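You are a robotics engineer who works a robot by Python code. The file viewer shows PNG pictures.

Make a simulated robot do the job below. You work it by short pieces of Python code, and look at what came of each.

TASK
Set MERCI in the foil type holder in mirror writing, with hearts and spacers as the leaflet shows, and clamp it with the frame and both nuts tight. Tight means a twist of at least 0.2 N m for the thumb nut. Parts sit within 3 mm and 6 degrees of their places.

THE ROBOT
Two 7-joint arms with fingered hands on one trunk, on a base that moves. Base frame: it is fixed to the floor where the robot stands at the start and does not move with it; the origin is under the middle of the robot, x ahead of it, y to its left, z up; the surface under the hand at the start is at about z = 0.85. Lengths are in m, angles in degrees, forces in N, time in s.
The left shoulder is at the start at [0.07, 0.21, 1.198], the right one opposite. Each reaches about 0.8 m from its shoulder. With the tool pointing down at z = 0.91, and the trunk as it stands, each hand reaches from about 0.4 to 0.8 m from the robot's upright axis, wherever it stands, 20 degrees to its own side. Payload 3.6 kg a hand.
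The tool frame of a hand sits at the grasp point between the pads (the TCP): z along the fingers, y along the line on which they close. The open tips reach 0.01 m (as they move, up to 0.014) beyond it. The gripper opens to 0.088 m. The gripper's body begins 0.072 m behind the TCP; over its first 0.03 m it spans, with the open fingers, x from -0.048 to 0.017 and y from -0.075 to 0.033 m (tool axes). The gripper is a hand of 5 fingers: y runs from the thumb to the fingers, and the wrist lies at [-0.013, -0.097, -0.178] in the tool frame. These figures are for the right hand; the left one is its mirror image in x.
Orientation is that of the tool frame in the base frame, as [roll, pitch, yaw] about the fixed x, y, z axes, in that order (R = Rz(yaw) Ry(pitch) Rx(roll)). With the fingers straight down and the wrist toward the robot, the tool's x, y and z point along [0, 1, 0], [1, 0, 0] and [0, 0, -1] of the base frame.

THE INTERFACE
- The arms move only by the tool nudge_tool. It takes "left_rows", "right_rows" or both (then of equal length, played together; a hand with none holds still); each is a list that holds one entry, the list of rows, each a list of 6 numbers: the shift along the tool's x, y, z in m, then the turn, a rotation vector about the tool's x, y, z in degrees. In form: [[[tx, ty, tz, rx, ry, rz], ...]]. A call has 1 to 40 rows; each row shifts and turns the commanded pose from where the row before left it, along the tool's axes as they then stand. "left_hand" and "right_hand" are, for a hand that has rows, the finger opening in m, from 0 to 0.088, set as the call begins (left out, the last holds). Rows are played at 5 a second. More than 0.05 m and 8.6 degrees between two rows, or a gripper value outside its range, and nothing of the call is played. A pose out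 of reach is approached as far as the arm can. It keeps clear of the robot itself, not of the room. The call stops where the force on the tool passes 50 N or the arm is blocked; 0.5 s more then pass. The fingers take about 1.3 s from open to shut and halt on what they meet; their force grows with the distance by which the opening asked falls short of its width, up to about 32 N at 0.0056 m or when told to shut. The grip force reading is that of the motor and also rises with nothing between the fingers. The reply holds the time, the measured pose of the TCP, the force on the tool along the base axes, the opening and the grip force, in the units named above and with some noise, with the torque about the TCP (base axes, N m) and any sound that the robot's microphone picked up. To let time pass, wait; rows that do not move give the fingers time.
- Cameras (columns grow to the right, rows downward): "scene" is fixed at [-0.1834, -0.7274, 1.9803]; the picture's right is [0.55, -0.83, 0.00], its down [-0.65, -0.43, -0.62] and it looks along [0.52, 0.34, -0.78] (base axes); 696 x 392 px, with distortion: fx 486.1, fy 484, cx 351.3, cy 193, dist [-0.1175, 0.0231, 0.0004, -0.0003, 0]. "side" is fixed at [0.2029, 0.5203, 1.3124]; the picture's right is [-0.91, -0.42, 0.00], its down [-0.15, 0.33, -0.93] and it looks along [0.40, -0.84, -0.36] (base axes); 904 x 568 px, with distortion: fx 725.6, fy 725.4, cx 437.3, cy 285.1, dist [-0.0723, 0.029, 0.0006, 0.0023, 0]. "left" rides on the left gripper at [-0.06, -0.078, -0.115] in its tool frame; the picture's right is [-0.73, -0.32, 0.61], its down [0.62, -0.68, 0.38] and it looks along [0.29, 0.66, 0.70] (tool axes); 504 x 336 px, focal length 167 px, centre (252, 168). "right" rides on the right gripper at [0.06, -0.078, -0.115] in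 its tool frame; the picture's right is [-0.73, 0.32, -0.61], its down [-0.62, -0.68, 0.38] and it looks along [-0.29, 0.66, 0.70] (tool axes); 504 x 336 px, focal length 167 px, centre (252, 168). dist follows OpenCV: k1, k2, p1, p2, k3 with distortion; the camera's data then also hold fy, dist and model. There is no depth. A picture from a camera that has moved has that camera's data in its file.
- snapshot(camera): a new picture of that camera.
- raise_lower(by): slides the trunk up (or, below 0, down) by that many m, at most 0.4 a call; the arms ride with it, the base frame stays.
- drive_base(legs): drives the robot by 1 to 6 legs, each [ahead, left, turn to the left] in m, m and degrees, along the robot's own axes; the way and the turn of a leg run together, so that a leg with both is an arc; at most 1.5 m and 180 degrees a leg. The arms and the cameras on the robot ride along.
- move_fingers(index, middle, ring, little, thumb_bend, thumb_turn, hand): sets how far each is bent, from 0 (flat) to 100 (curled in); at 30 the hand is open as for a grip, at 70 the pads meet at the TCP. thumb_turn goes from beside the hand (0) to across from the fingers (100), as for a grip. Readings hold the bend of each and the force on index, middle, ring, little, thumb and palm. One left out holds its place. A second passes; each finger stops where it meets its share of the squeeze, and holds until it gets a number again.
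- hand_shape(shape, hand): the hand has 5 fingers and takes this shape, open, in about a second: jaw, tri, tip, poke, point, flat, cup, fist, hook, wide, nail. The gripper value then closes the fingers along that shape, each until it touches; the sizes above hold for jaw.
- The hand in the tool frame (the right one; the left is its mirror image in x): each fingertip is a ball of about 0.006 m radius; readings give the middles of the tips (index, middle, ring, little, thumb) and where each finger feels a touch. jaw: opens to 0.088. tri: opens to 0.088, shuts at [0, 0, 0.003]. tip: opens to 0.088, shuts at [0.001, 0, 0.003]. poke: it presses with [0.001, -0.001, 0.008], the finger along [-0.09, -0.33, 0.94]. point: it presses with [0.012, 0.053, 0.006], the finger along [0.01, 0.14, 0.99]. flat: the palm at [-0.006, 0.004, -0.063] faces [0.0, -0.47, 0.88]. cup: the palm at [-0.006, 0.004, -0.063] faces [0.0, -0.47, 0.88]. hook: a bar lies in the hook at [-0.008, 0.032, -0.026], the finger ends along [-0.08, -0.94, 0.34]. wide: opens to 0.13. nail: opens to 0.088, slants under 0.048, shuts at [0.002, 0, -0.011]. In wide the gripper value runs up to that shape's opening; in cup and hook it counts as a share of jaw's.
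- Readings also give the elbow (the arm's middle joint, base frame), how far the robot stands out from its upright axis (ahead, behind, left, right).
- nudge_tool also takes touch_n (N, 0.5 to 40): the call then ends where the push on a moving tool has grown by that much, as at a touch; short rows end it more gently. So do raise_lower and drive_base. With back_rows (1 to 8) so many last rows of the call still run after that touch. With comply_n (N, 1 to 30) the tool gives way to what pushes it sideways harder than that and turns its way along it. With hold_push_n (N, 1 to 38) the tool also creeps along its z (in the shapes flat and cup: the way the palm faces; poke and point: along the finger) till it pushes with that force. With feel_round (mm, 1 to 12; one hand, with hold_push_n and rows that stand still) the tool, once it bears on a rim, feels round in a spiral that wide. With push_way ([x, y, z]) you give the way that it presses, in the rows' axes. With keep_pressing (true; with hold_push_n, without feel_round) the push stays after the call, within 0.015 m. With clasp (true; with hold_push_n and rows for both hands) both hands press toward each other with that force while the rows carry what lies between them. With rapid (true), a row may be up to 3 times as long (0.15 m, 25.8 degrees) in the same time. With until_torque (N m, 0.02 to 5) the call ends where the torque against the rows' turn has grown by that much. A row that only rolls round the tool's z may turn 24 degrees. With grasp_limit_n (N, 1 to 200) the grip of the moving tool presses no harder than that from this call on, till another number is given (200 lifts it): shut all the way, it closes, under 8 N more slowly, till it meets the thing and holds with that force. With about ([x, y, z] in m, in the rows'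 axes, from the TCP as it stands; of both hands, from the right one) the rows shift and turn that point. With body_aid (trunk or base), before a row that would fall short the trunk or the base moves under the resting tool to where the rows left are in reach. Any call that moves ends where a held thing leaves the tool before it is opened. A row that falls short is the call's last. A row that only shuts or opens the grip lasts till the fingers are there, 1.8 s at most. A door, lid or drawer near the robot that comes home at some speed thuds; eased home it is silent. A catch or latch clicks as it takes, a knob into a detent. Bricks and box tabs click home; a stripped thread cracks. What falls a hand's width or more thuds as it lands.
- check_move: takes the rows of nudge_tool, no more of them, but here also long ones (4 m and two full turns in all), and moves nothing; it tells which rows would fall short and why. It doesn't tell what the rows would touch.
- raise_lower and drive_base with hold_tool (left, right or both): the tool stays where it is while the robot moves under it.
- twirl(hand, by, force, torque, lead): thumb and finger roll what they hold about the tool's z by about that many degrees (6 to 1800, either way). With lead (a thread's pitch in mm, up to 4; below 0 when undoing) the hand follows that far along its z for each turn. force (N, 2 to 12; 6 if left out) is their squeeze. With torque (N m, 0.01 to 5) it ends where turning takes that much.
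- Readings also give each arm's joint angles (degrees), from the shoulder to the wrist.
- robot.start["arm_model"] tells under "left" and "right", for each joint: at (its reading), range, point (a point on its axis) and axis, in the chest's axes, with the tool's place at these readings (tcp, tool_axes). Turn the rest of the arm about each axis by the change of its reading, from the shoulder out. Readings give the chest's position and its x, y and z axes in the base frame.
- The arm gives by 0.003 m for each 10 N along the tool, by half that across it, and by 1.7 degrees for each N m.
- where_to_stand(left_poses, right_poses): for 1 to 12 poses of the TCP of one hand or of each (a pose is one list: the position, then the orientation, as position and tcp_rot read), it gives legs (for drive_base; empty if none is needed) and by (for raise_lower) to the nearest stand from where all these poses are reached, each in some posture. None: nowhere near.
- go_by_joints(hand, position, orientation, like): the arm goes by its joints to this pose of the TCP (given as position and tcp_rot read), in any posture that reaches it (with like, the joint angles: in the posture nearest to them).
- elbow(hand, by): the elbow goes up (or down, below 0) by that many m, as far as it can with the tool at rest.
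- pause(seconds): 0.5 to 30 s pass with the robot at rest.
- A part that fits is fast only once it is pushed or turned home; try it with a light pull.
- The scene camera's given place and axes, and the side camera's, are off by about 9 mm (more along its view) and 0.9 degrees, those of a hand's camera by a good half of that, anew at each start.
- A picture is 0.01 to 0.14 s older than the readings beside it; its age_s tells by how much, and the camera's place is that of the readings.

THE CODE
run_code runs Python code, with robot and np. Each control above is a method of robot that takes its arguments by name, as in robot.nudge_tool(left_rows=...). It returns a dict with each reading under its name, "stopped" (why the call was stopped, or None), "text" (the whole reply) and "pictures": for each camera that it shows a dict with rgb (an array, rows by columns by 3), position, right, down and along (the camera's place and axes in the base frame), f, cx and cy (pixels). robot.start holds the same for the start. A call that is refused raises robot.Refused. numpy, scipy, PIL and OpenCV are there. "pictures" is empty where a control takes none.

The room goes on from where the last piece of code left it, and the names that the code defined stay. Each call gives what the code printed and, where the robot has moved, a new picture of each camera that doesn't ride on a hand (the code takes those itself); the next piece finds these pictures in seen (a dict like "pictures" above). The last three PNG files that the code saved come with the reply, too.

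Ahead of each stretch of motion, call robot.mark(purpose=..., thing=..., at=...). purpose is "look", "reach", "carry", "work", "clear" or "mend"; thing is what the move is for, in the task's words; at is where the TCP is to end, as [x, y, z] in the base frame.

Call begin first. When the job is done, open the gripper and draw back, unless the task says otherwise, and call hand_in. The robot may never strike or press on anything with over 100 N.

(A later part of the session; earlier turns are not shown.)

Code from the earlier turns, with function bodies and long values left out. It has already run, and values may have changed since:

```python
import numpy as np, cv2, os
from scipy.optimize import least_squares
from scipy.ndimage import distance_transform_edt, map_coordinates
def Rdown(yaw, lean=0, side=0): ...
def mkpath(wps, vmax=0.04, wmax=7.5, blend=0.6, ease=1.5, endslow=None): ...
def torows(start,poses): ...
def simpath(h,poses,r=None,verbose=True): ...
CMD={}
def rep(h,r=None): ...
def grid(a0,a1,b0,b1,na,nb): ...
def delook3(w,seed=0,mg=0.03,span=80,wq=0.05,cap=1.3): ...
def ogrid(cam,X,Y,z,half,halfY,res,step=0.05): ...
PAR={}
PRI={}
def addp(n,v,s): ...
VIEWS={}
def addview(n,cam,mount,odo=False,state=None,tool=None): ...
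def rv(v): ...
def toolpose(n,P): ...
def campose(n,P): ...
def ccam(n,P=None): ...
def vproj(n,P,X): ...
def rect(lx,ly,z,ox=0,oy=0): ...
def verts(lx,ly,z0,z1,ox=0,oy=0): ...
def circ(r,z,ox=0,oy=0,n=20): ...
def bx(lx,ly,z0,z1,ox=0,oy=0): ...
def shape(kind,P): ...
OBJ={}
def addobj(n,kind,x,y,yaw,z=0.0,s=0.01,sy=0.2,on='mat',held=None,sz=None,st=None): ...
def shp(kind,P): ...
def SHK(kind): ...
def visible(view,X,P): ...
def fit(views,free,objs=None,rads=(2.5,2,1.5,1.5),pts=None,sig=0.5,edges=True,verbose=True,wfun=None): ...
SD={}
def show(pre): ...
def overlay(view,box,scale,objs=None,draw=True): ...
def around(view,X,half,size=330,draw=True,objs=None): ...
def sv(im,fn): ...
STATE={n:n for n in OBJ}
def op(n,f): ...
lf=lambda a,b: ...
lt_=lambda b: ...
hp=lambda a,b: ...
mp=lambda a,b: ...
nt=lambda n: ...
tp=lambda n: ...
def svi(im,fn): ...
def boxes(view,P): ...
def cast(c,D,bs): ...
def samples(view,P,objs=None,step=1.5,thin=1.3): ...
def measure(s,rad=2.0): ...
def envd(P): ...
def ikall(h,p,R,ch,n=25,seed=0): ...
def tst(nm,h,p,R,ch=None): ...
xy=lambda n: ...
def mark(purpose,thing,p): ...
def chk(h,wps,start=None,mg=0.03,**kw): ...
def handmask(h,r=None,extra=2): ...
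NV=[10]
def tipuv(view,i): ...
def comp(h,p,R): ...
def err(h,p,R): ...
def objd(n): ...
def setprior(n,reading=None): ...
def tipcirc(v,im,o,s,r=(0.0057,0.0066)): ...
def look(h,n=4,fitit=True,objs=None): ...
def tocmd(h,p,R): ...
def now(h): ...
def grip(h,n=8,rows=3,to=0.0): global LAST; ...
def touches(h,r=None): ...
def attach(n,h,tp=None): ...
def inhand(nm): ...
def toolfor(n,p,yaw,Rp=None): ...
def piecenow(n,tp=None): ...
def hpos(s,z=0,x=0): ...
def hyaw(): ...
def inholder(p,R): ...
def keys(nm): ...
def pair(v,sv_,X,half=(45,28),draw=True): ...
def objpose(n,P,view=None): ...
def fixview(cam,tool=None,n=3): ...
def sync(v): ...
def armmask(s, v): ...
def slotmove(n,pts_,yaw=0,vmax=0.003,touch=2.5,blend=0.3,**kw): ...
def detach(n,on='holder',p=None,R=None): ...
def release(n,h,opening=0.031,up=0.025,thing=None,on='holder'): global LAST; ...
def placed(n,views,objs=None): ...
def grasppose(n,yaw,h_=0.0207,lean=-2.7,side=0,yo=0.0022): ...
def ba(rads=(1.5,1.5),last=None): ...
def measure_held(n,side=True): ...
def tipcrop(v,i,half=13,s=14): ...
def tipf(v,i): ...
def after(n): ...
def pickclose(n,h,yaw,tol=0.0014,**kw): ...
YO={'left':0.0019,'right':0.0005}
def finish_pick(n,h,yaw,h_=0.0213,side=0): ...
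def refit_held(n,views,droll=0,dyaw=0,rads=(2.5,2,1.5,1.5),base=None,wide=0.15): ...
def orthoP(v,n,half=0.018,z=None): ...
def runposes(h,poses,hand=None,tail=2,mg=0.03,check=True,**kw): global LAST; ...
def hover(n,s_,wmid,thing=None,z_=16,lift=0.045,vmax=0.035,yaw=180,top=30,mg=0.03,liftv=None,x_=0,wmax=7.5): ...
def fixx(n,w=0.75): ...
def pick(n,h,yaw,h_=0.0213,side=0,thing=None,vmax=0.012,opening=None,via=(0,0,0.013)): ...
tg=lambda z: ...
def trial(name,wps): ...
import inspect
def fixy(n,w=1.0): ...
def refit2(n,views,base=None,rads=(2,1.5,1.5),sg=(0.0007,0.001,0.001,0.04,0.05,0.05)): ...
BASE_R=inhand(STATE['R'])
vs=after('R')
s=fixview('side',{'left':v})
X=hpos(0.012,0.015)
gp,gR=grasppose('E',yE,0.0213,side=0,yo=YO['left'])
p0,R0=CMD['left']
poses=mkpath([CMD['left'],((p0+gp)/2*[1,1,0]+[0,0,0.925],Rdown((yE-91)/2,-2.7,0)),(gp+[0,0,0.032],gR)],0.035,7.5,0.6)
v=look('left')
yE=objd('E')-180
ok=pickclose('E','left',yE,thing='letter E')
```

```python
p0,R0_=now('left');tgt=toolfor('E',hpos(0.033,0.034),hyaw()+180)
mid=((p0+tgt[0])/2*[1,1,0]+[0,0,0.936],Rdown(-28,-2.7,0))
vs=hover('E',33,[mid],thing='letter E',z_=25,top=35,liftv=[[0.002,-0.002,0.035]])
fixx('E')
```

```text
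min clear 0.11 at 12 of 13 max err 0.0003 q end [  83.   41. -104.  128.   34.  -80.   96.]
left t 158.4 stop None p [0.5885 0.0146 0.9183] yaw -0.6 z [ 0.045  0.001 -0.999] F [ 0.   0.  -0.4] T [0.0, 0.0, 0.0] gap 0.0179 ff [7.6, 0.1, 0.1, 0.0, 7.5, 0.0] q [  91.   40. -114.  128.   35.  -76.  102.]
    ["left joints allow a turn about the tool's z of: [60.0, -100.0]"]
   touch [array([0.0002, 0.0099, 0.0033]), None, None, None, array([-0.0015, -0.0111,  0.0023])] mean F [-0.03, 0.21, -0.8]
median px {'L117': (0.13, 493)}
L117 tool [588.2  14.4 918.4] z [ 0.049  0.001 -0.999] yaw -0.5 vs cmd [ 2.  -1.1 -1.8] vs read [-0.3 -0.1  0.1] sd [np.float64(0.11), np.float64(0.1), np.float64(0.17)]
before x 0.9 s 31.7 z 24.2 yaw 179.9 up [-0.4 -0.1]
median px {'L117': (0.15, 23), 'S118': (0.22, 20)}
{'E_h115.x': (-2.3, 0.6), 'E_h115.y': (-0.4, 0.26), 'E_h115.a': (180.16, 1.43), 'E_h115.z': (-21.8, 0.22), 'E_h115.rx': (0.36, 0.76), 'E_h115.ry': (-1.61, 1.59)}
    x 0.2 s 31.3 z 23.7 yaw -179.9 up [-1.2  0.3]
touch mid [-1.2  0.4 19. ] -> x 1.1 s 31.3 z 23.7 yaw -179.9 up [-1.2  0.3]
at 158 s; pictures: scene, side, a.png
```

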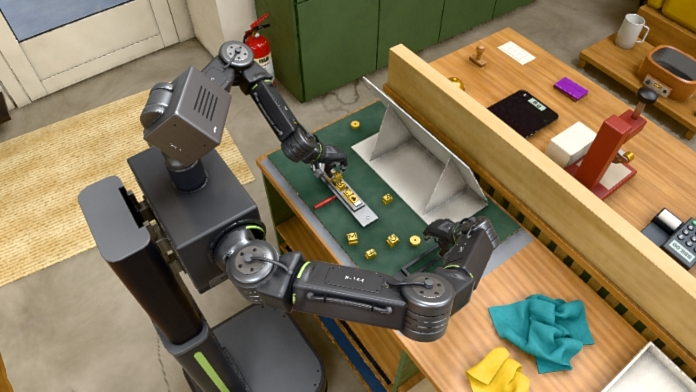

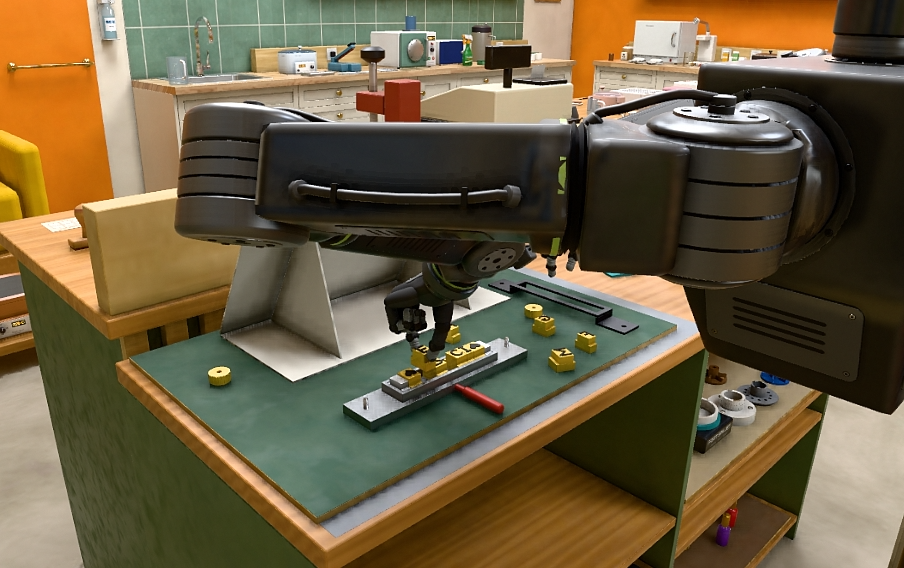

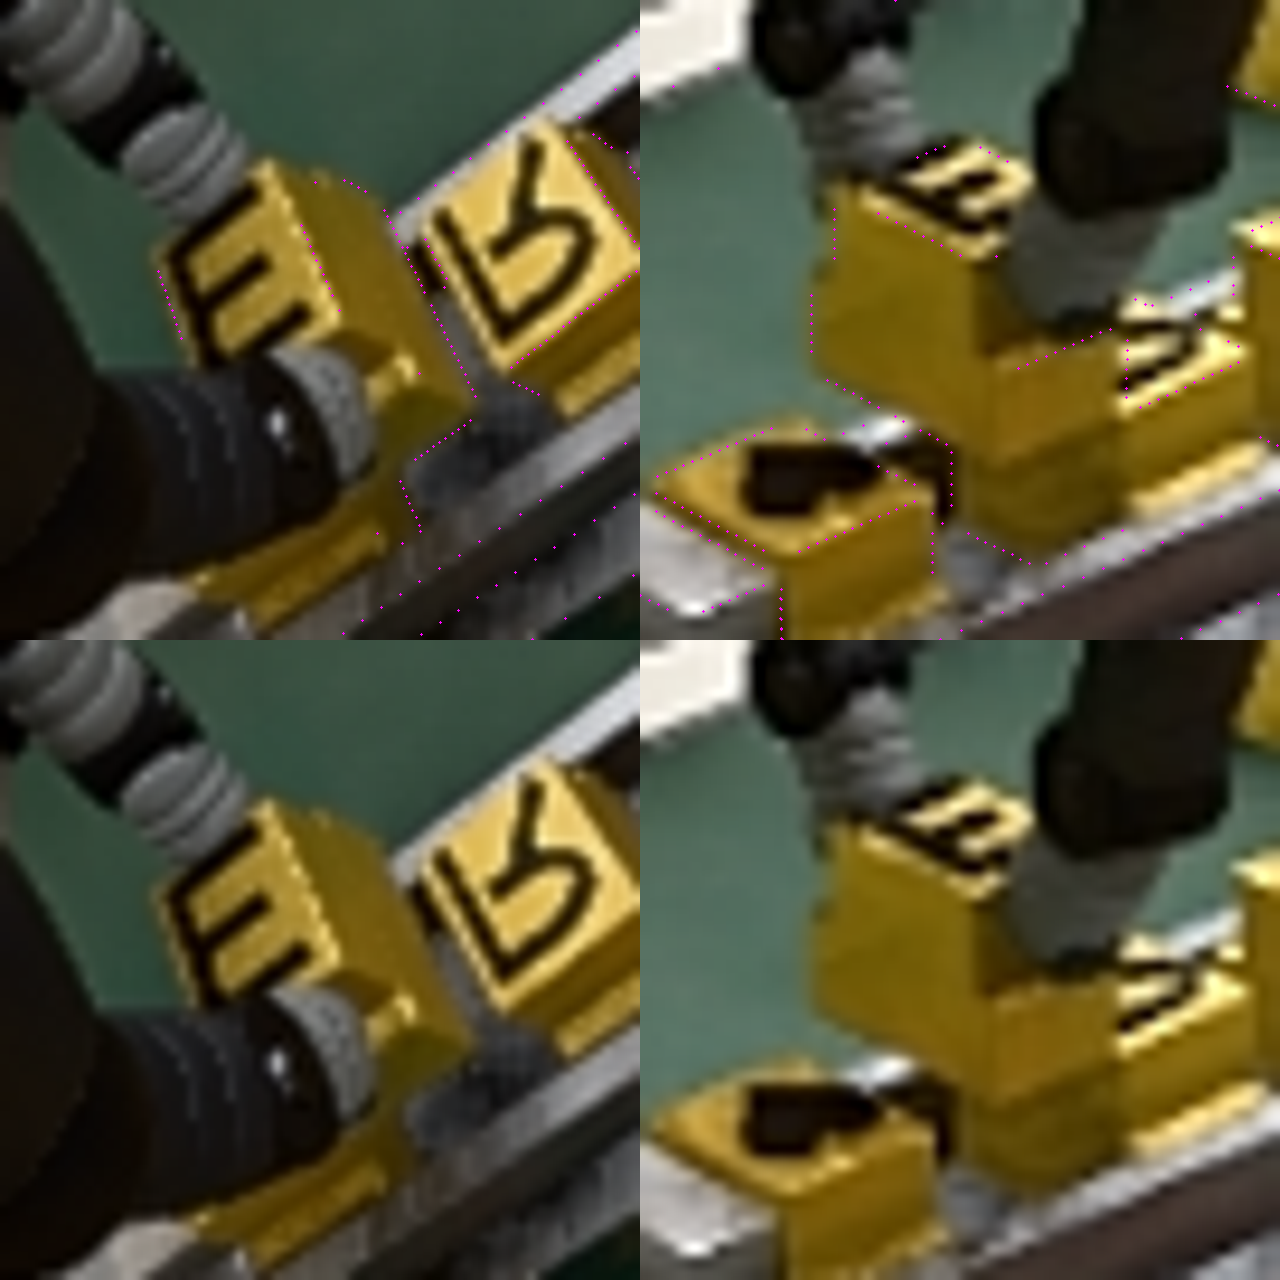

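```python
mark('carry','letter E',toolfor('E',hpos(0.012,0.001),hyaw()+180)[0])
r=slotmove('E',[(0.4,32.8,21),(0.4,33,8),(0.4,35,4.5),(0.4,38.3,4)],yaw=180,vmax=.003,touch=4,tail=1)
vs=after('E')
```

```text
left t 160.6 stop stopped in row 8 (left hand): the force on the tool changed by as much as was asked; the commanded pose now lies on the row's line, as far along as the tool got p [0.5868 0.017  0.9034] yaw -0.7 z [ 0.028  0.005 -1.   ] F [ 1.2 -0.1 -0.8] T [0.0, -0.02, 0.0] gap 0.0184 ff [7.4, 0.1, 0.0, 0.0, 6.5, 0.1] q [  94.   38. -118.  127.   36.  -74.  104.]
    ["left joints allow a turn about the tool's z of: [60.0, -100.0]", "stopped in row 8 (left hand): the force on the tool changed by as much as was asked; the commanded pose now lies on the row's line, as far along as the tool got"]
   touch [array([0.0001, 0.0101, 0.0032]), None, None, None, array([-0.0002, -0.011 ,  0.0022])]
median px {'L119': (0.11, 501)}
L119 tool [586.8  16.4 903.6] z [ 0.029  0.005 -1.   ] yaw -0.5 vs cmd [ 0.  -0.6  0.2] vs read [ 0.  -0.6  0.2] sd [np.float64(0.11), np.float64(0.08), np.float64(0.15)]
x -0.8 s 33.3 z 9.0 yaw -179.9 up [-0.1  0. ]
at 161 s; pictures: scene, side, a.png
```

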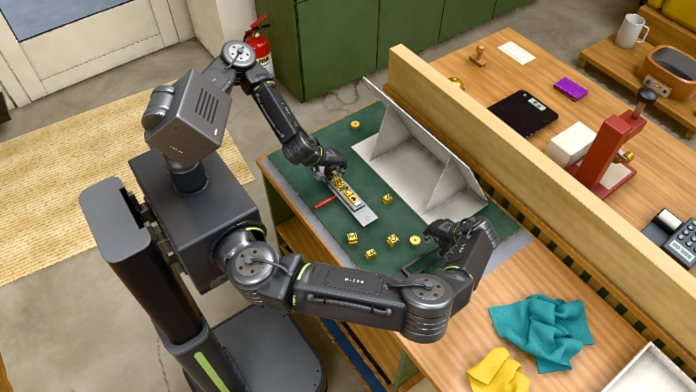

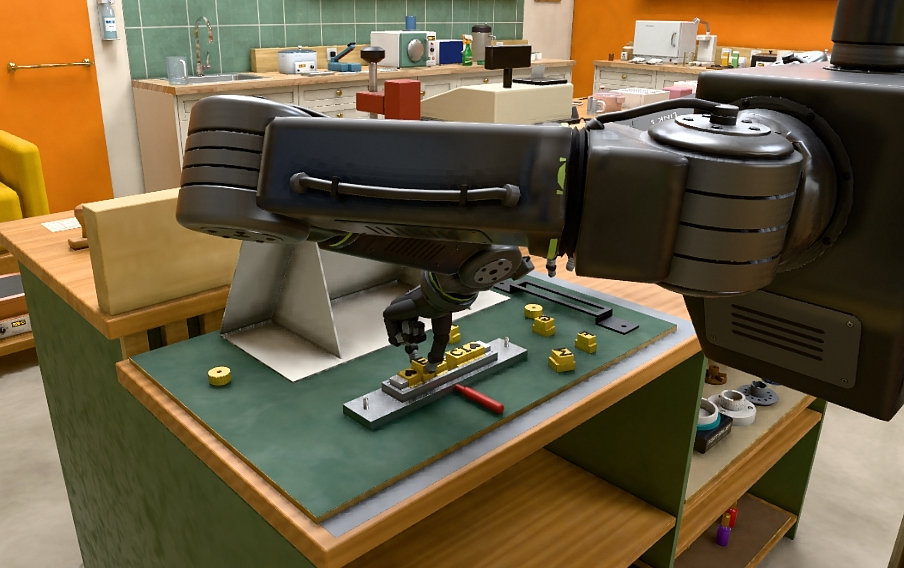

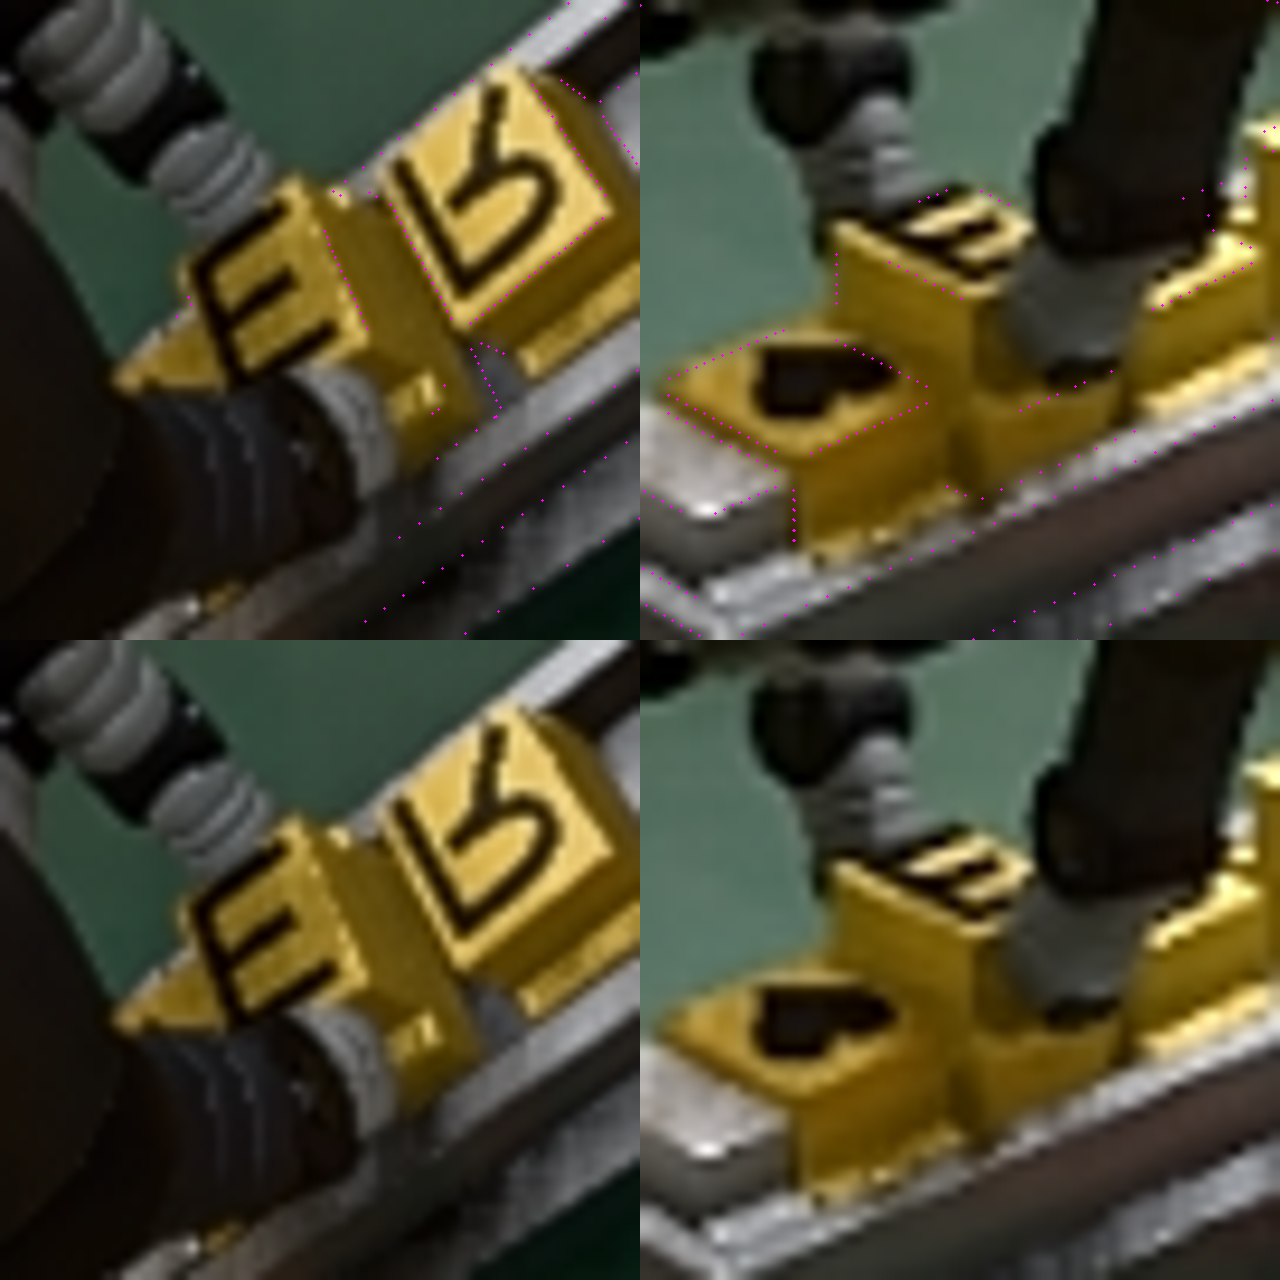

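```python
refit_held('E',list(vs),0,rads=(2,1.5,1.5),wide=0.08);fixx('E')
r=slotmove('E',[(0.1,34,6),(0.1,35.5,4),(0.1,38.2,3.8)],yaw=180,vmax=.003,touch=4,tail=2)
vs=after('E')
```

```text
median px {'L119': (0.17, 16), 'S120': (0.19, 13)}
{'E_h115.x': (-1.4, 0.6), 'E_h115.y': (-0.2, 0.6), 'E_h115.a': (-179.58, 1.53), 'E_h115.z': (-21.9, 0.24), 'E_h115.rx': (0.34, 1.4), 'E_h115.ry': (-2.54, 1.56)}
    x -0.8 s 33.6 z 8.9 yaw -179.6 up [0.9 0. ]
touch mid [-0.1 -0.  19.2] -> x -0.7 s 33.6 z 8.9 yaw -179.6 up [0.9 0. ]
left t 162.0 stop None p [0.587  0.0204 0.8976] yaw -1.1 z [ 0.04   0.008 -0.999] F [ 1.1 -1.3 -0.2] T [-0.03, -0.02, 0.03] gap 0.0184 ff [7.7, 0.1, 0.0, 0.0, 6.3, 0.1] q [  93.   39. -118.  128.   33.  -73.  104.]
    ["left joints allow a turn about the tool's z of: [60.0, -90.0]"]
   touch [array([-0.0005,  0.0098,  0.0027]), None, None, None, array([-0.0001, -0.0106,  0.0022])]
median px {'L121': (0.13, 494)}
L121 tool [586.6  19.8 897.6] z [ 0.041  0.007 -0.999] yaw -1.0 vs cmd [-0.6 -1.8 -0.7] vs read [-0.4 -0.6  0. ] sd [np.float64(0.11), np.float64(0.08), np.float64(0.14)]
x -0.6 s 37.1 z 2.9 yaw 179.9 up [ 0.2 -0.1]
at 162 s; pictures: scene, side, a.png
```

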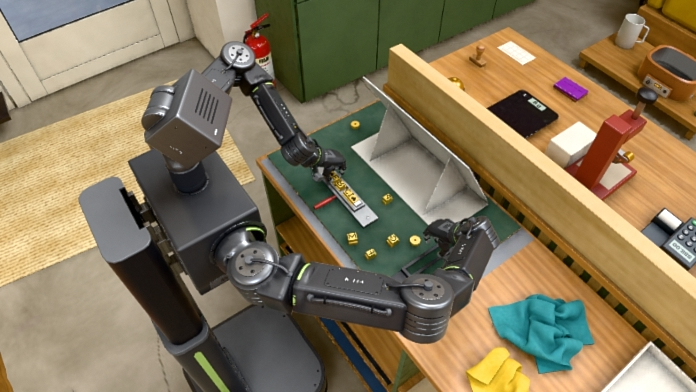

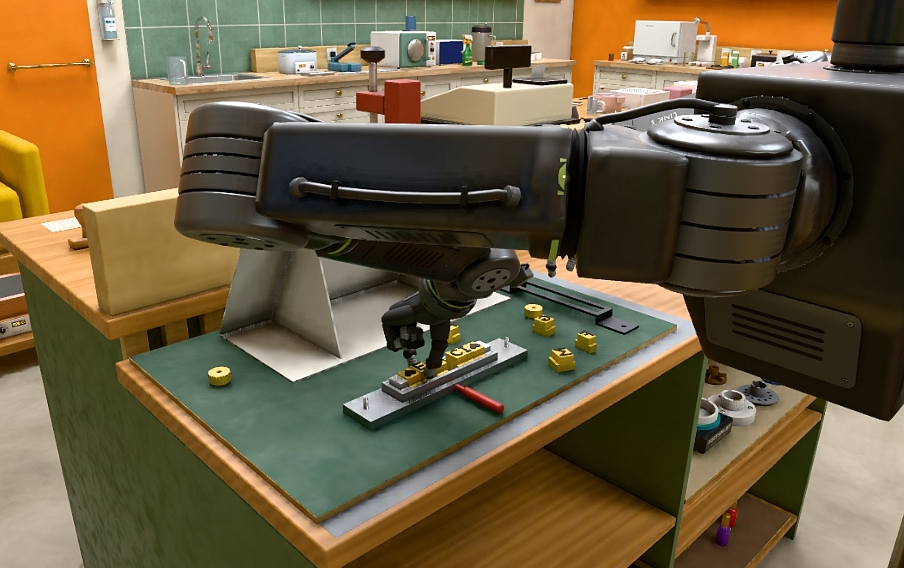

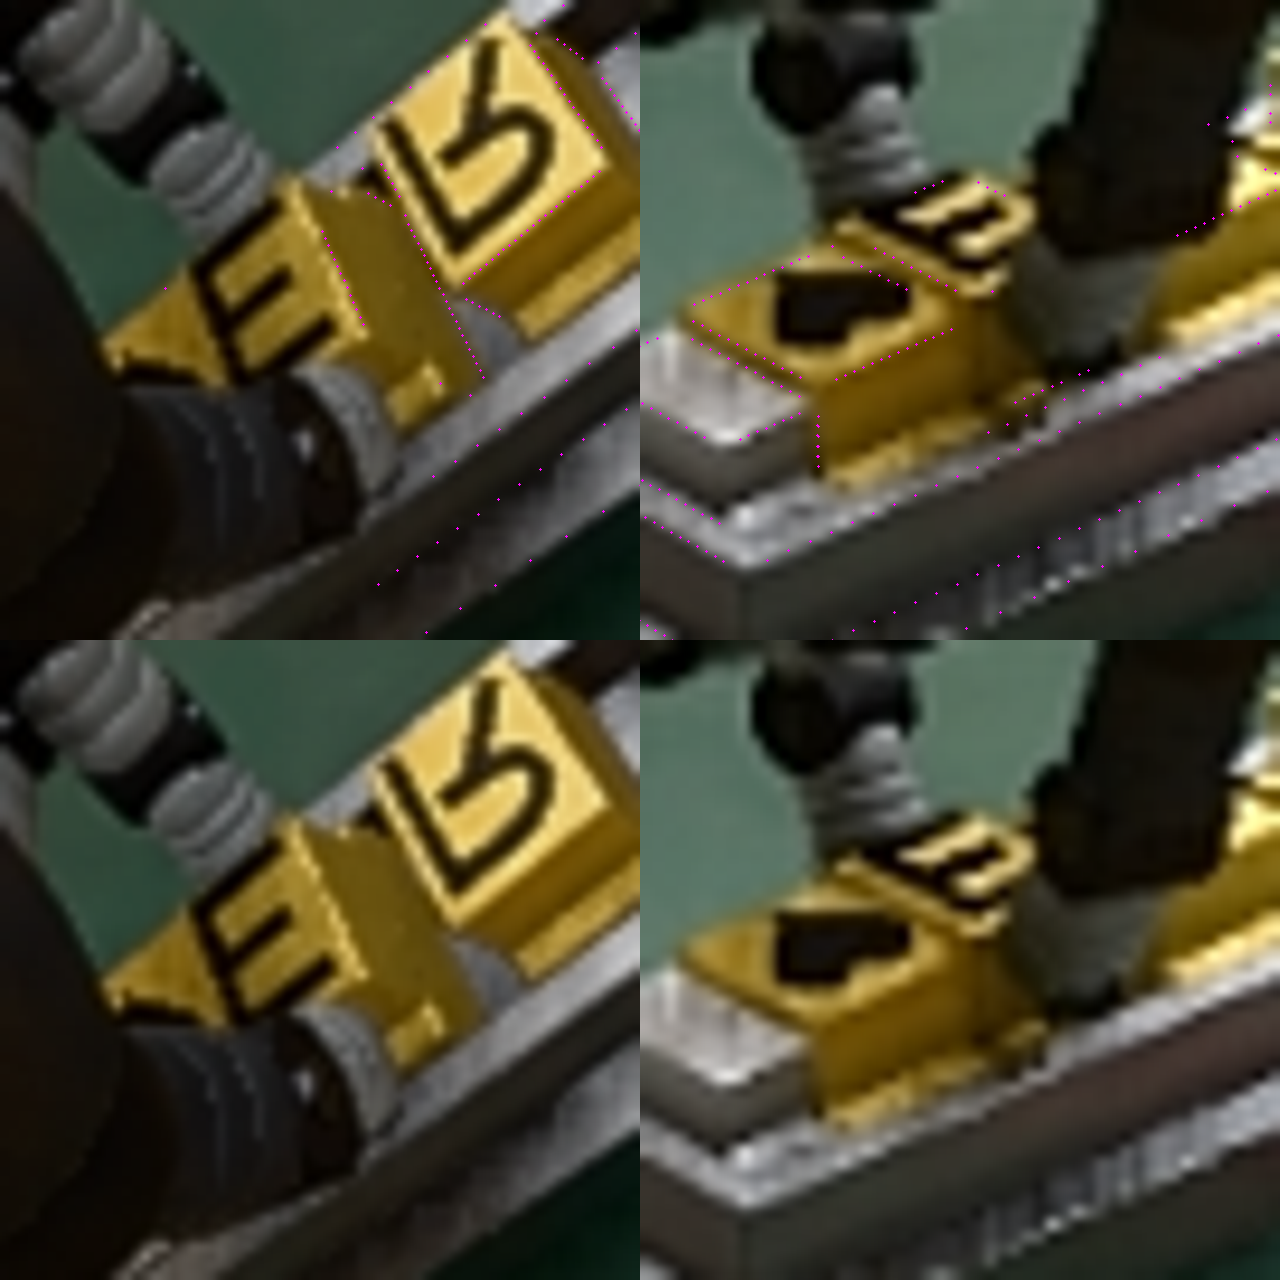

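```python
r=slotmove('E',[(0.0,16,3),(0.0,10.0,2.6),(0.0,10.0,1.5)],yaw=180,vmax=.004,touch=4,tail=2)
vs=after('E')
```

```text
left t 164.2 stop None p [ 0.5879 -0.0058  0.897 ] yaw -1.0 z [ 0.044  0.004 -0.999] F [-0.7  1.6 -0.5] T [0.03, 0.0, -0.01] gap 0.0184 ff [6.7, 0.0, 0.0, 0.0, 7.4, 0.1] q [  94.   32. -120.  125.   34.  -74.  109.]
    ["left joints allow a turn about the tool's z of: [60.0, -100.0]"]
   touch [array([0.0007, 0.0101, 0.0029]), None, None, None, array([ 0.0012, -0.0108,  0.0018])]
median px {'L123': (0.12, 478)}
L123 tool [587.1  -6.  897.3] z [ 0.046  0.004 -0.999] yaw -0.9 vs cmd [-0.4 -0.6  0.4] vs read [-0.8 -0.2  0.3] sd [np.float64(0.09), np.float64(0.12), np.float64(0.11)]
x 0.2 s 11.1 z 2.6 yaw 179.9 up [-0.1  0.1]
at 164 s; pictures: scene, side, a.png
```

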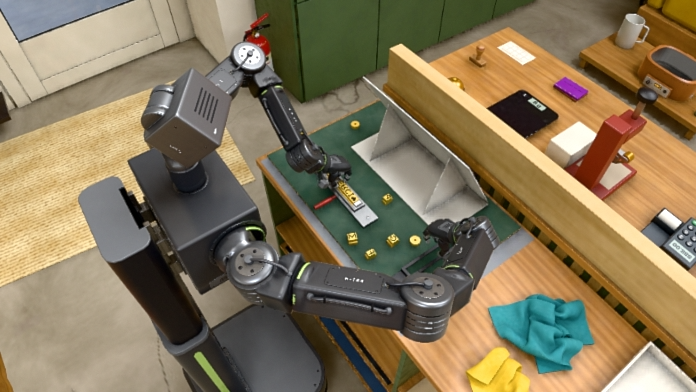

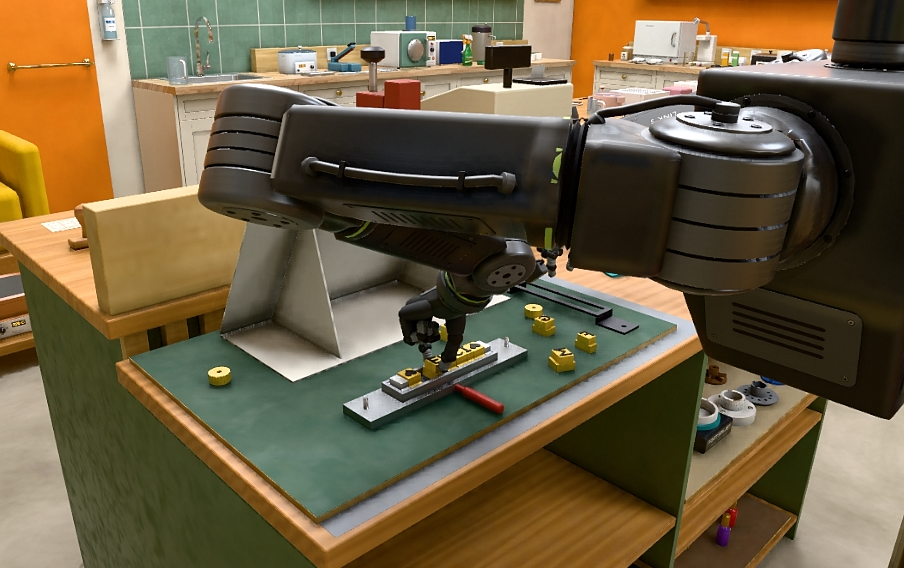

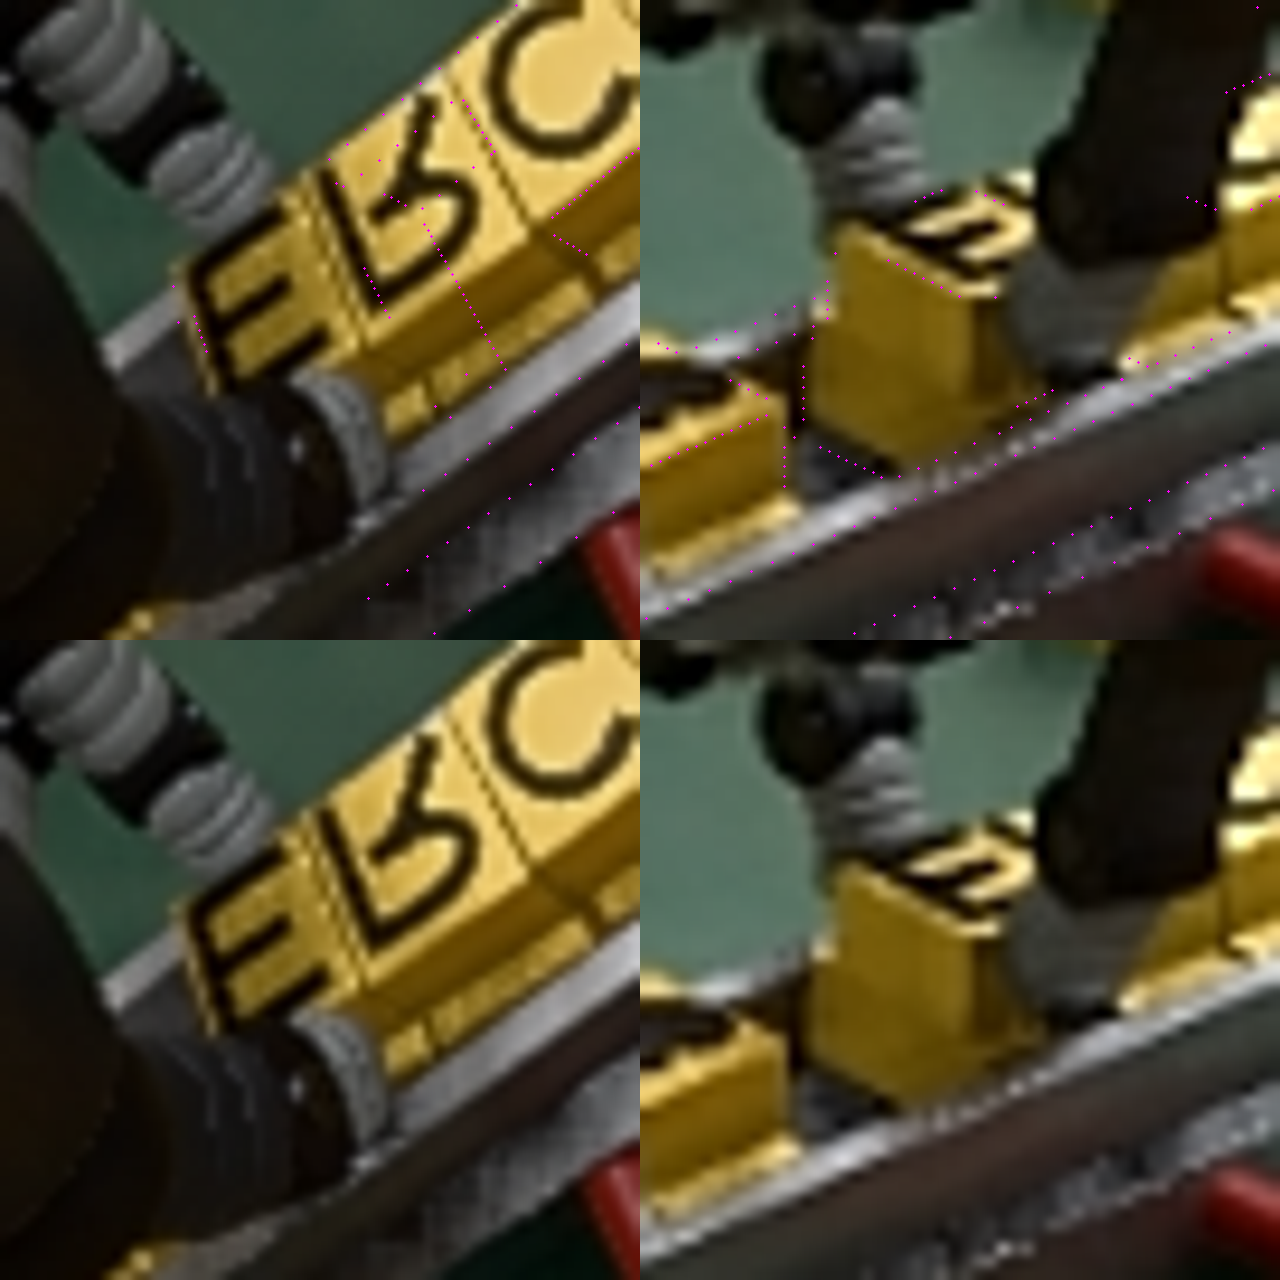

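```python
r=slotmove('E',[(0.2,10.6,0.8)],yaw=180,vmax=.002,touch=4,tail=1)
nm=release('E','left',opening=0.031,up=0.027,thing='letter E')
v=look('left');s=fixview('side',{'left':v});armmask(s,v)
# move R's model to where it was pushed
pR=hpos(-0.0062,0,0.0003);nmR=STATE['R'];print(nmR,[ (k,PAR[k]) for k in keys(nmR)],OBJ[nmR])
X=hpos(0.02,0.015);svi(np.vstack([pair(v,s,X,half=(45,34)),pair(v,s,X,half=(45,34),draw=False)]),'a.png')
```

```text
left t 165.0 stop None p [ 0.5865 -0.0072  0.896 ] yaw -1.0 z [ 0.044  0.004 -0.999] F [-0.9  1.7 -0.4] T [0.03, 0.0, 0.02] gap 0.0184 ff [7.1, 0.0, 0.1, 0.0, 7.2, 0.0] q [  94.   32. -120.  125.   34.  -74.  109.]
    ["left joints allow a turn about the tool's z of: [60.0, -100.0]"]
   touch [array([-0.0001,  0.0102,  0.0035]), None, None, None, array([ 0.0005, -0.0112,  0.0024])]
left t 167.1 stop None p [ 0.5857 -0.0078  0.9211] yaw -0.4 z [ 0.044  0.003 -0.999] F [ 0.4 -0.   0.2] T [-0.01, 0.01, -0.01] gap 0.0304 ff [0.0, 0.0, 0.1, 0.0, 0.0, 0.0] q [  99.   32. -120.  127.   39.  -74.  110.]
    ["left joints allow a turn about the tool's z of: [60.0, -100.0]"]
median px {'L126': (0.11, 530)}
L126 tool [586.3  -7.5 921.9] z [ 0.046  0.004 -0.999] yaw -0.4 vs cmd [-1.3 -1.6 -0.2] vs read [0.6 0.3 0.8] sd [np.float64(0.1), np.float64(0.13), np.float64(0.15)]
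R_p110 [('R_p110.x', np.float64(0.586940125490977)), ('R_p110.y', np.float64(-0.006223005151057131)), ('R_p110.a', np.float64(-3.109891120621314))] {'kind': 'R', 'on': 'holder', 'held': None}
at 167 s; pictures: scene, side, a.png
```

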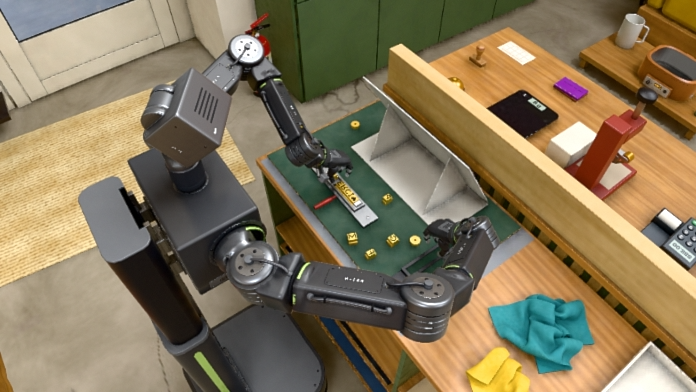

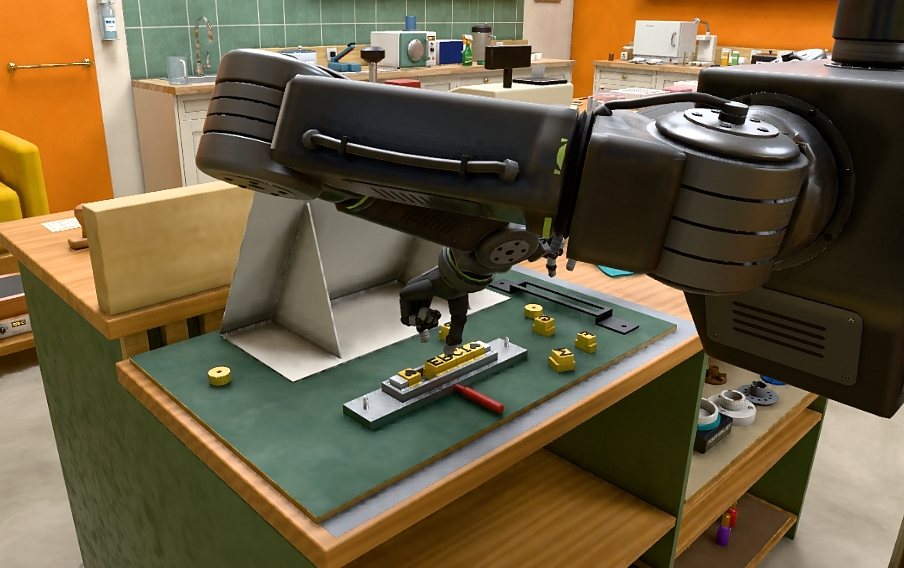

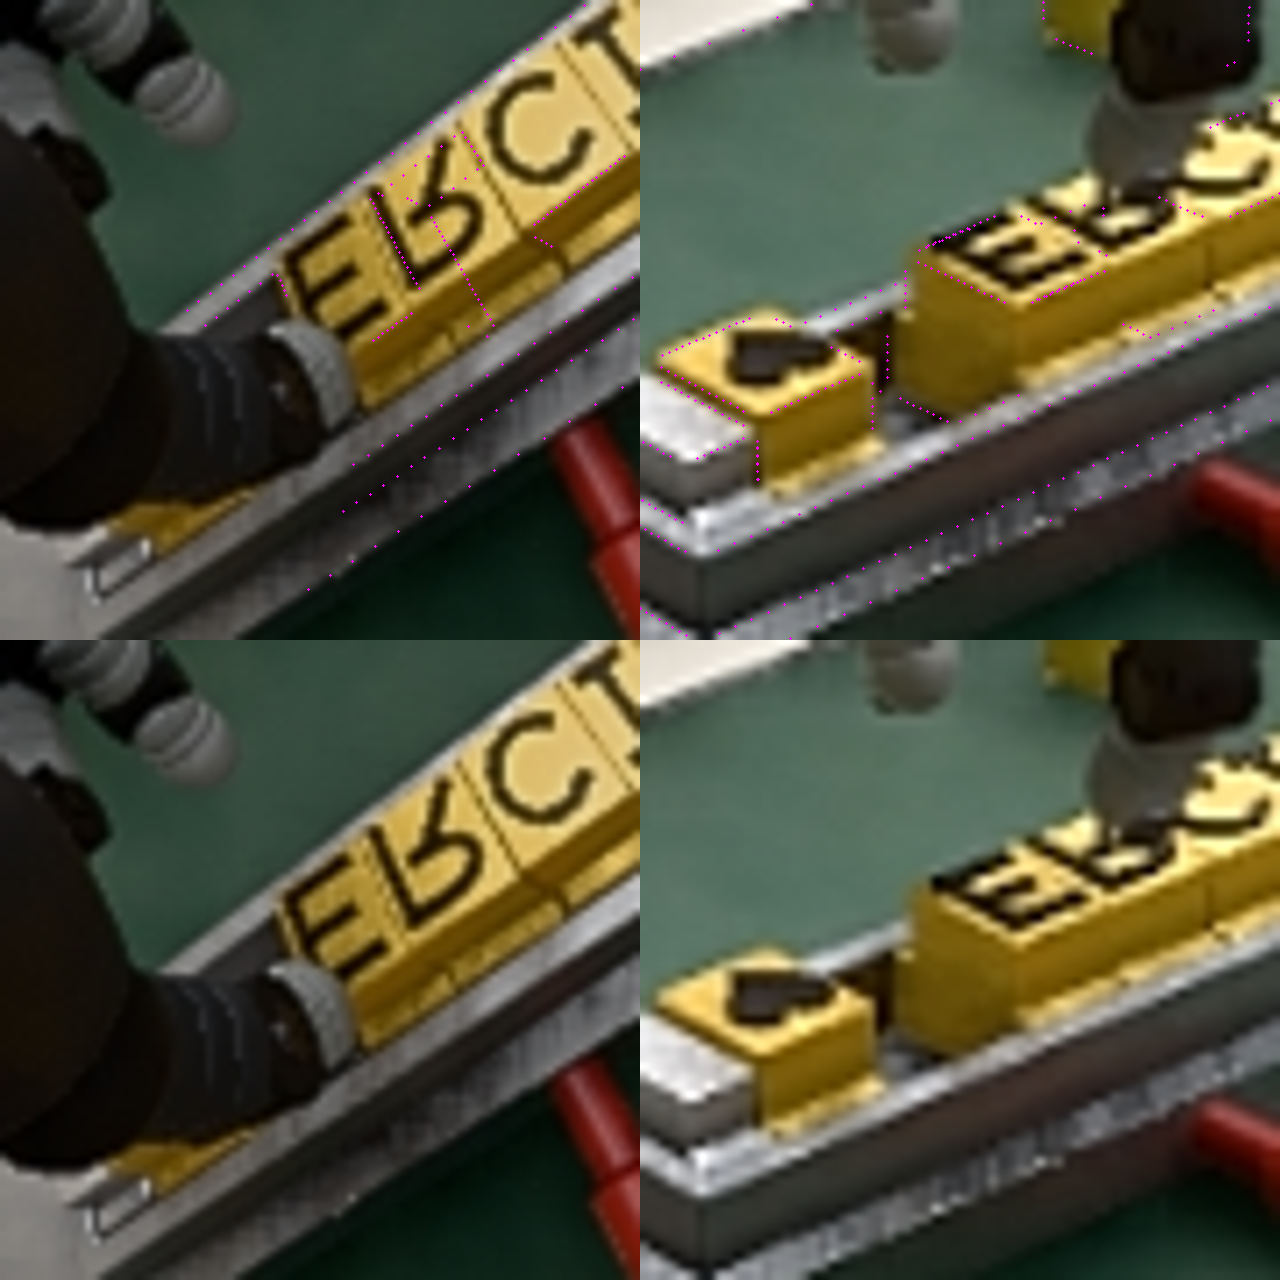

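```python
print({k:type(x) for k,x in VIEWS[v].items()});print(VIEWS[v].get('objs') or VIEWS[v].get('state'));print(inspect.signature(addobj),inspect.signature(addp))
print(PRI['R_p110.x'],PRI['R_p110.a'],PRI[STATE['E']+'.y'])
```

```text
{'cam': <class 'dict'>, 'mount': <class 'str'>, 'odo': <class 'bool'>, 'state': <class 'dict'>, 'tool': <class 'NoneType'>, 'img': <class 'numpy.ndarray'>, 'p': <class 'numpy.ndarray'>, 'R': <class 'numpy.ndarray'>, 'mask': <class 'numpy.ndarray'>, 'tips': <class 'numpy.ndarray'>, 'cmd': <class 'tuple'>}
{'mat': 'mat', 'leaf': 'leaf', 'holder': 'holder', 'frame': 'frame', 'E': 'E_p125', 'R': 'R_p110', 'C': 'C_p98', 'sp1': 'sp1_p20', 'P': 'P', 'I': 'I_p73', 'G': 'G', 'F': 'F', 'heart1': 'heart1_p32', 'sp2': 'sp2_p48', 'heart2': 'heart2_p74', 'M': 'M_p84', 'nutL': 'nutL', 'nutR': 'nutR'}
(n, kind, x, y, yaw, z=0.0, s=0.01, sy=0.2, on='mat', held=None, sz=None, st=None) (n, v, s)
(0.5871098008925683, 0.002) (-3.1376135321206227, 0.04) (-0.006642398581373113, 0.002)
at 167 s; pictures: none, as the robot has not moved
```

```python
def renew(n,views,s_=None,x_=None,yaw=None,tag='q'):
    old=STATE[n];p,R=objpose(old,PAR);nm=f'{n}_{tag}{NV[0]}'
    if s_ is not None: p=hpos(s_/1000,0,(x_ or 0)/1000)
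    addobj(nm,OBJ[old]['kind'],p[0],p[1],objd(old) if yaw is None else yaw,s=0.0012,sy=0.03,on='holder')
    STATE[n]=nm
    for v_ in views: VIEWS[v_]['state'][n]=nm
    return nm
vv=[v,s]
renew('R',vv,-6.2,0.3,hyaw()+180);print(objd(STATE['R']))
for n in ['heart1','sp1','C','I','heart2','sp2']: renew(n,vv)
# the views in which R had been pushed but its model not yet
for k in ['L123','S124']:
    if k in VIEWS: VIEWS[k]['state']['R']=STATE['R']
row=['sp1','heart1','E','R','C','I','heart2','sp2']
fit(vv,[k for o in row for k in keys(STATE[o])],objs=[STATE[o] for o in row],rads=(1.5,1.2,1.0))
for o in row: print(o,inholder(*objpose(STATE[o],PAR)),'sd',round(SD[STATE[o]+'.y']*1000,2))
def orthoH(v,z,s0=-90,s1=90,x0=-22,x1=22,k=7):
    S,Xx=np.meshgrid(np.arange(s1*k,s0*k,-1)/k/1000,np.arange(x1*k,x0*k,-1)/k/1000)
    o=hpos(0,z/1000,0);es=hpos(1,z/1000,0)-o;ex=hpos(0,z/1000,1)-o
    X=o+S[...,None]*es+Xx[...,None]*ex
    uv=(vproj(v,PAR,X.reshape(-1,3))-0.5).astype(np.float32).reshape(*S.shape,2)
    im=cv2.remap(VIEWS[v]['cam']['rgb'],uv[...,0],uv[...,1],cv2.INTER_CUBIC)
    for t in range(int(np.ceil(s0/10))*10,s1+1,10):
        u=int((s1-t)*k);cv2.line(im,(u,0),(u,14),(255,0,255),1);cv2.putText(im,str(t),(u+2,26),0,0.4,(255,255,255),1)
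    return im
svi(np.vstack([orthoH(v,21.4),orthoH(s,21.4)]),'a.png')
```

```text
179.5918829167585
median px {'L126': (0.07, 61), 'S127': (0.12, 113)}
sp1 x 0.4 s 70.8 z 0.0 yaw 1.0 up [0. 0.] sd 0.24
heart1 x 1.1 s 54.2 z 0.0 yaw -179.6 up [0. 0.] sd 0.28
E x 0.3 s 11.6 z 0.0 yaw -179.6 up [0. 0.] sd 0.32
R x 0.4 s -6.2 z 0.0 yaw 179.4 up [0. 0.] sd 1.2
C x 0.7 s -24.9 z 0.0 yaw -178.9 up [0. 0.] sd 1.2
I x 0.6 s -39.6 z 0.0 yaw 0.6 up [0. 0.] sd 1.2
heart2 x 0.1 s -55.3 z 0.0 yaw -179.6 up [0. 0.] sd 0.89
sp2 x 0.1 s -72.0 z 0.0 yaw -0.3 up [0. 0.] sd 0.33
at 167 s; pictures: a.png
```

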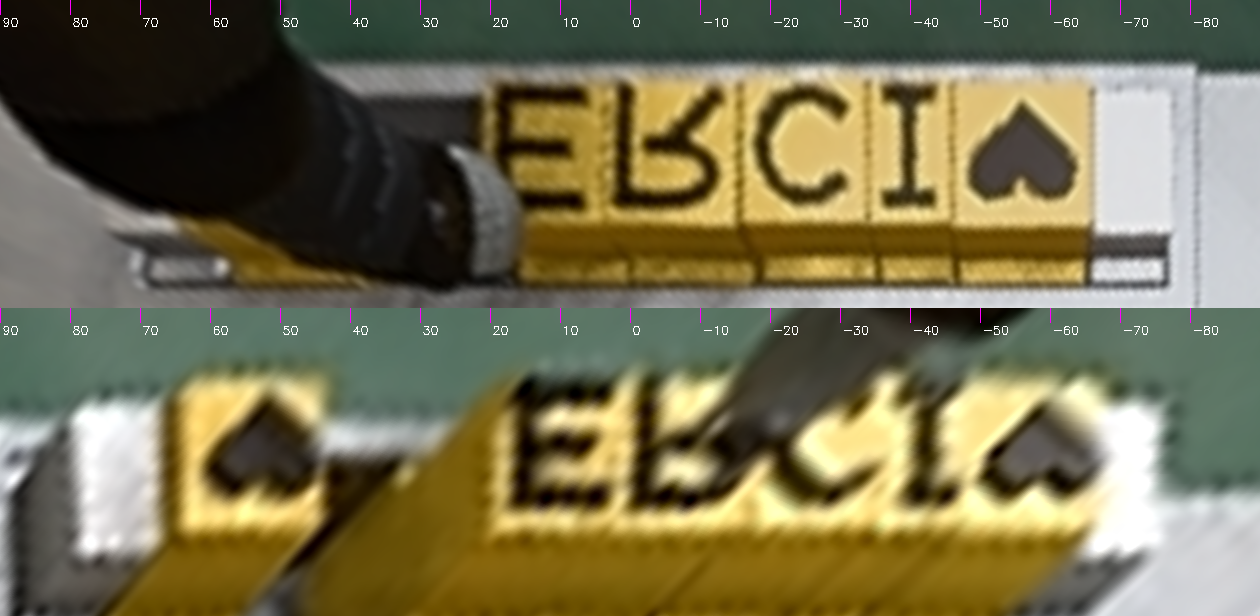

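```python
def regis(va,vb,X,half=9):
    u=vproj(va,PAR,np.array([X]))[0];x0,y0=int(u[0])-half,int(u[1])-half
    A=VIEWS[va]['cam']['rgb'].astype(np.float32).mean(2);B=VIEWS[vb]['cam']['rgb'].astype(np.float32).mean(2)
    yy,xx=np.mgrid[y0:y0+2*half+1,x0:x0+2*half+1];a=A[yy,xx]
    def res(p): return (p[2]*map_coordinates(B,[yy+p[1],xx+p[0]],order=3,mode='nearest')+p[3]-a).ravel()
    sub=B;p=least_squares(res,[0,0,1,0],loss='soft_l1',f_scale=4).x
    J=np.stack([(vproj(va,PAR,np.array([X+d]))[0]-u) for d in (hpos(0,0,0.001)-hpos(0,0,0),hpos(0.001,0,0)-hpos(0,0,0))],1)
    return np.linalg.solve(J,p[:2]).round(2)
for nm_,X,hf in [('heart1',hpos(0.055,0.0214),7),('sp1',hpos(0.071,0.0193),5),('studL',hpos(0.119,0.007),8),('corner',hpos(0.135,0,-0.026),8),('C',hpos(-0.025,0.011,-0.012),5),('heart2',hpos(-0.056,0.0214),6),('handle',hpos(0,0,-0.09),10)]:
    print(nm_,'x,s shift mm',regis('S112','S127',X,hf))
svi(np.vstack([orthoH('S112',21.4),orthoH('S127',21.4),orthoH('L111',21.4),orthoH('L113',21.4)]),'a.png')
```

```text
heart1 x,s shift mm [ 0.15 -0.08]
sp1 x,s shift mm [-0.12  0.1 ]
studL x,s shift mm [-0.  0.]
corner x,s shift mm [ 0.21 -0.03]
C x,s shift mm [-0.02  0.02]
heart2 x,s shift mm [-0.01 -0.03]
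handle x,s shift mm [ 0.75 -0.82]
at 167 s; pictures: a.png
```

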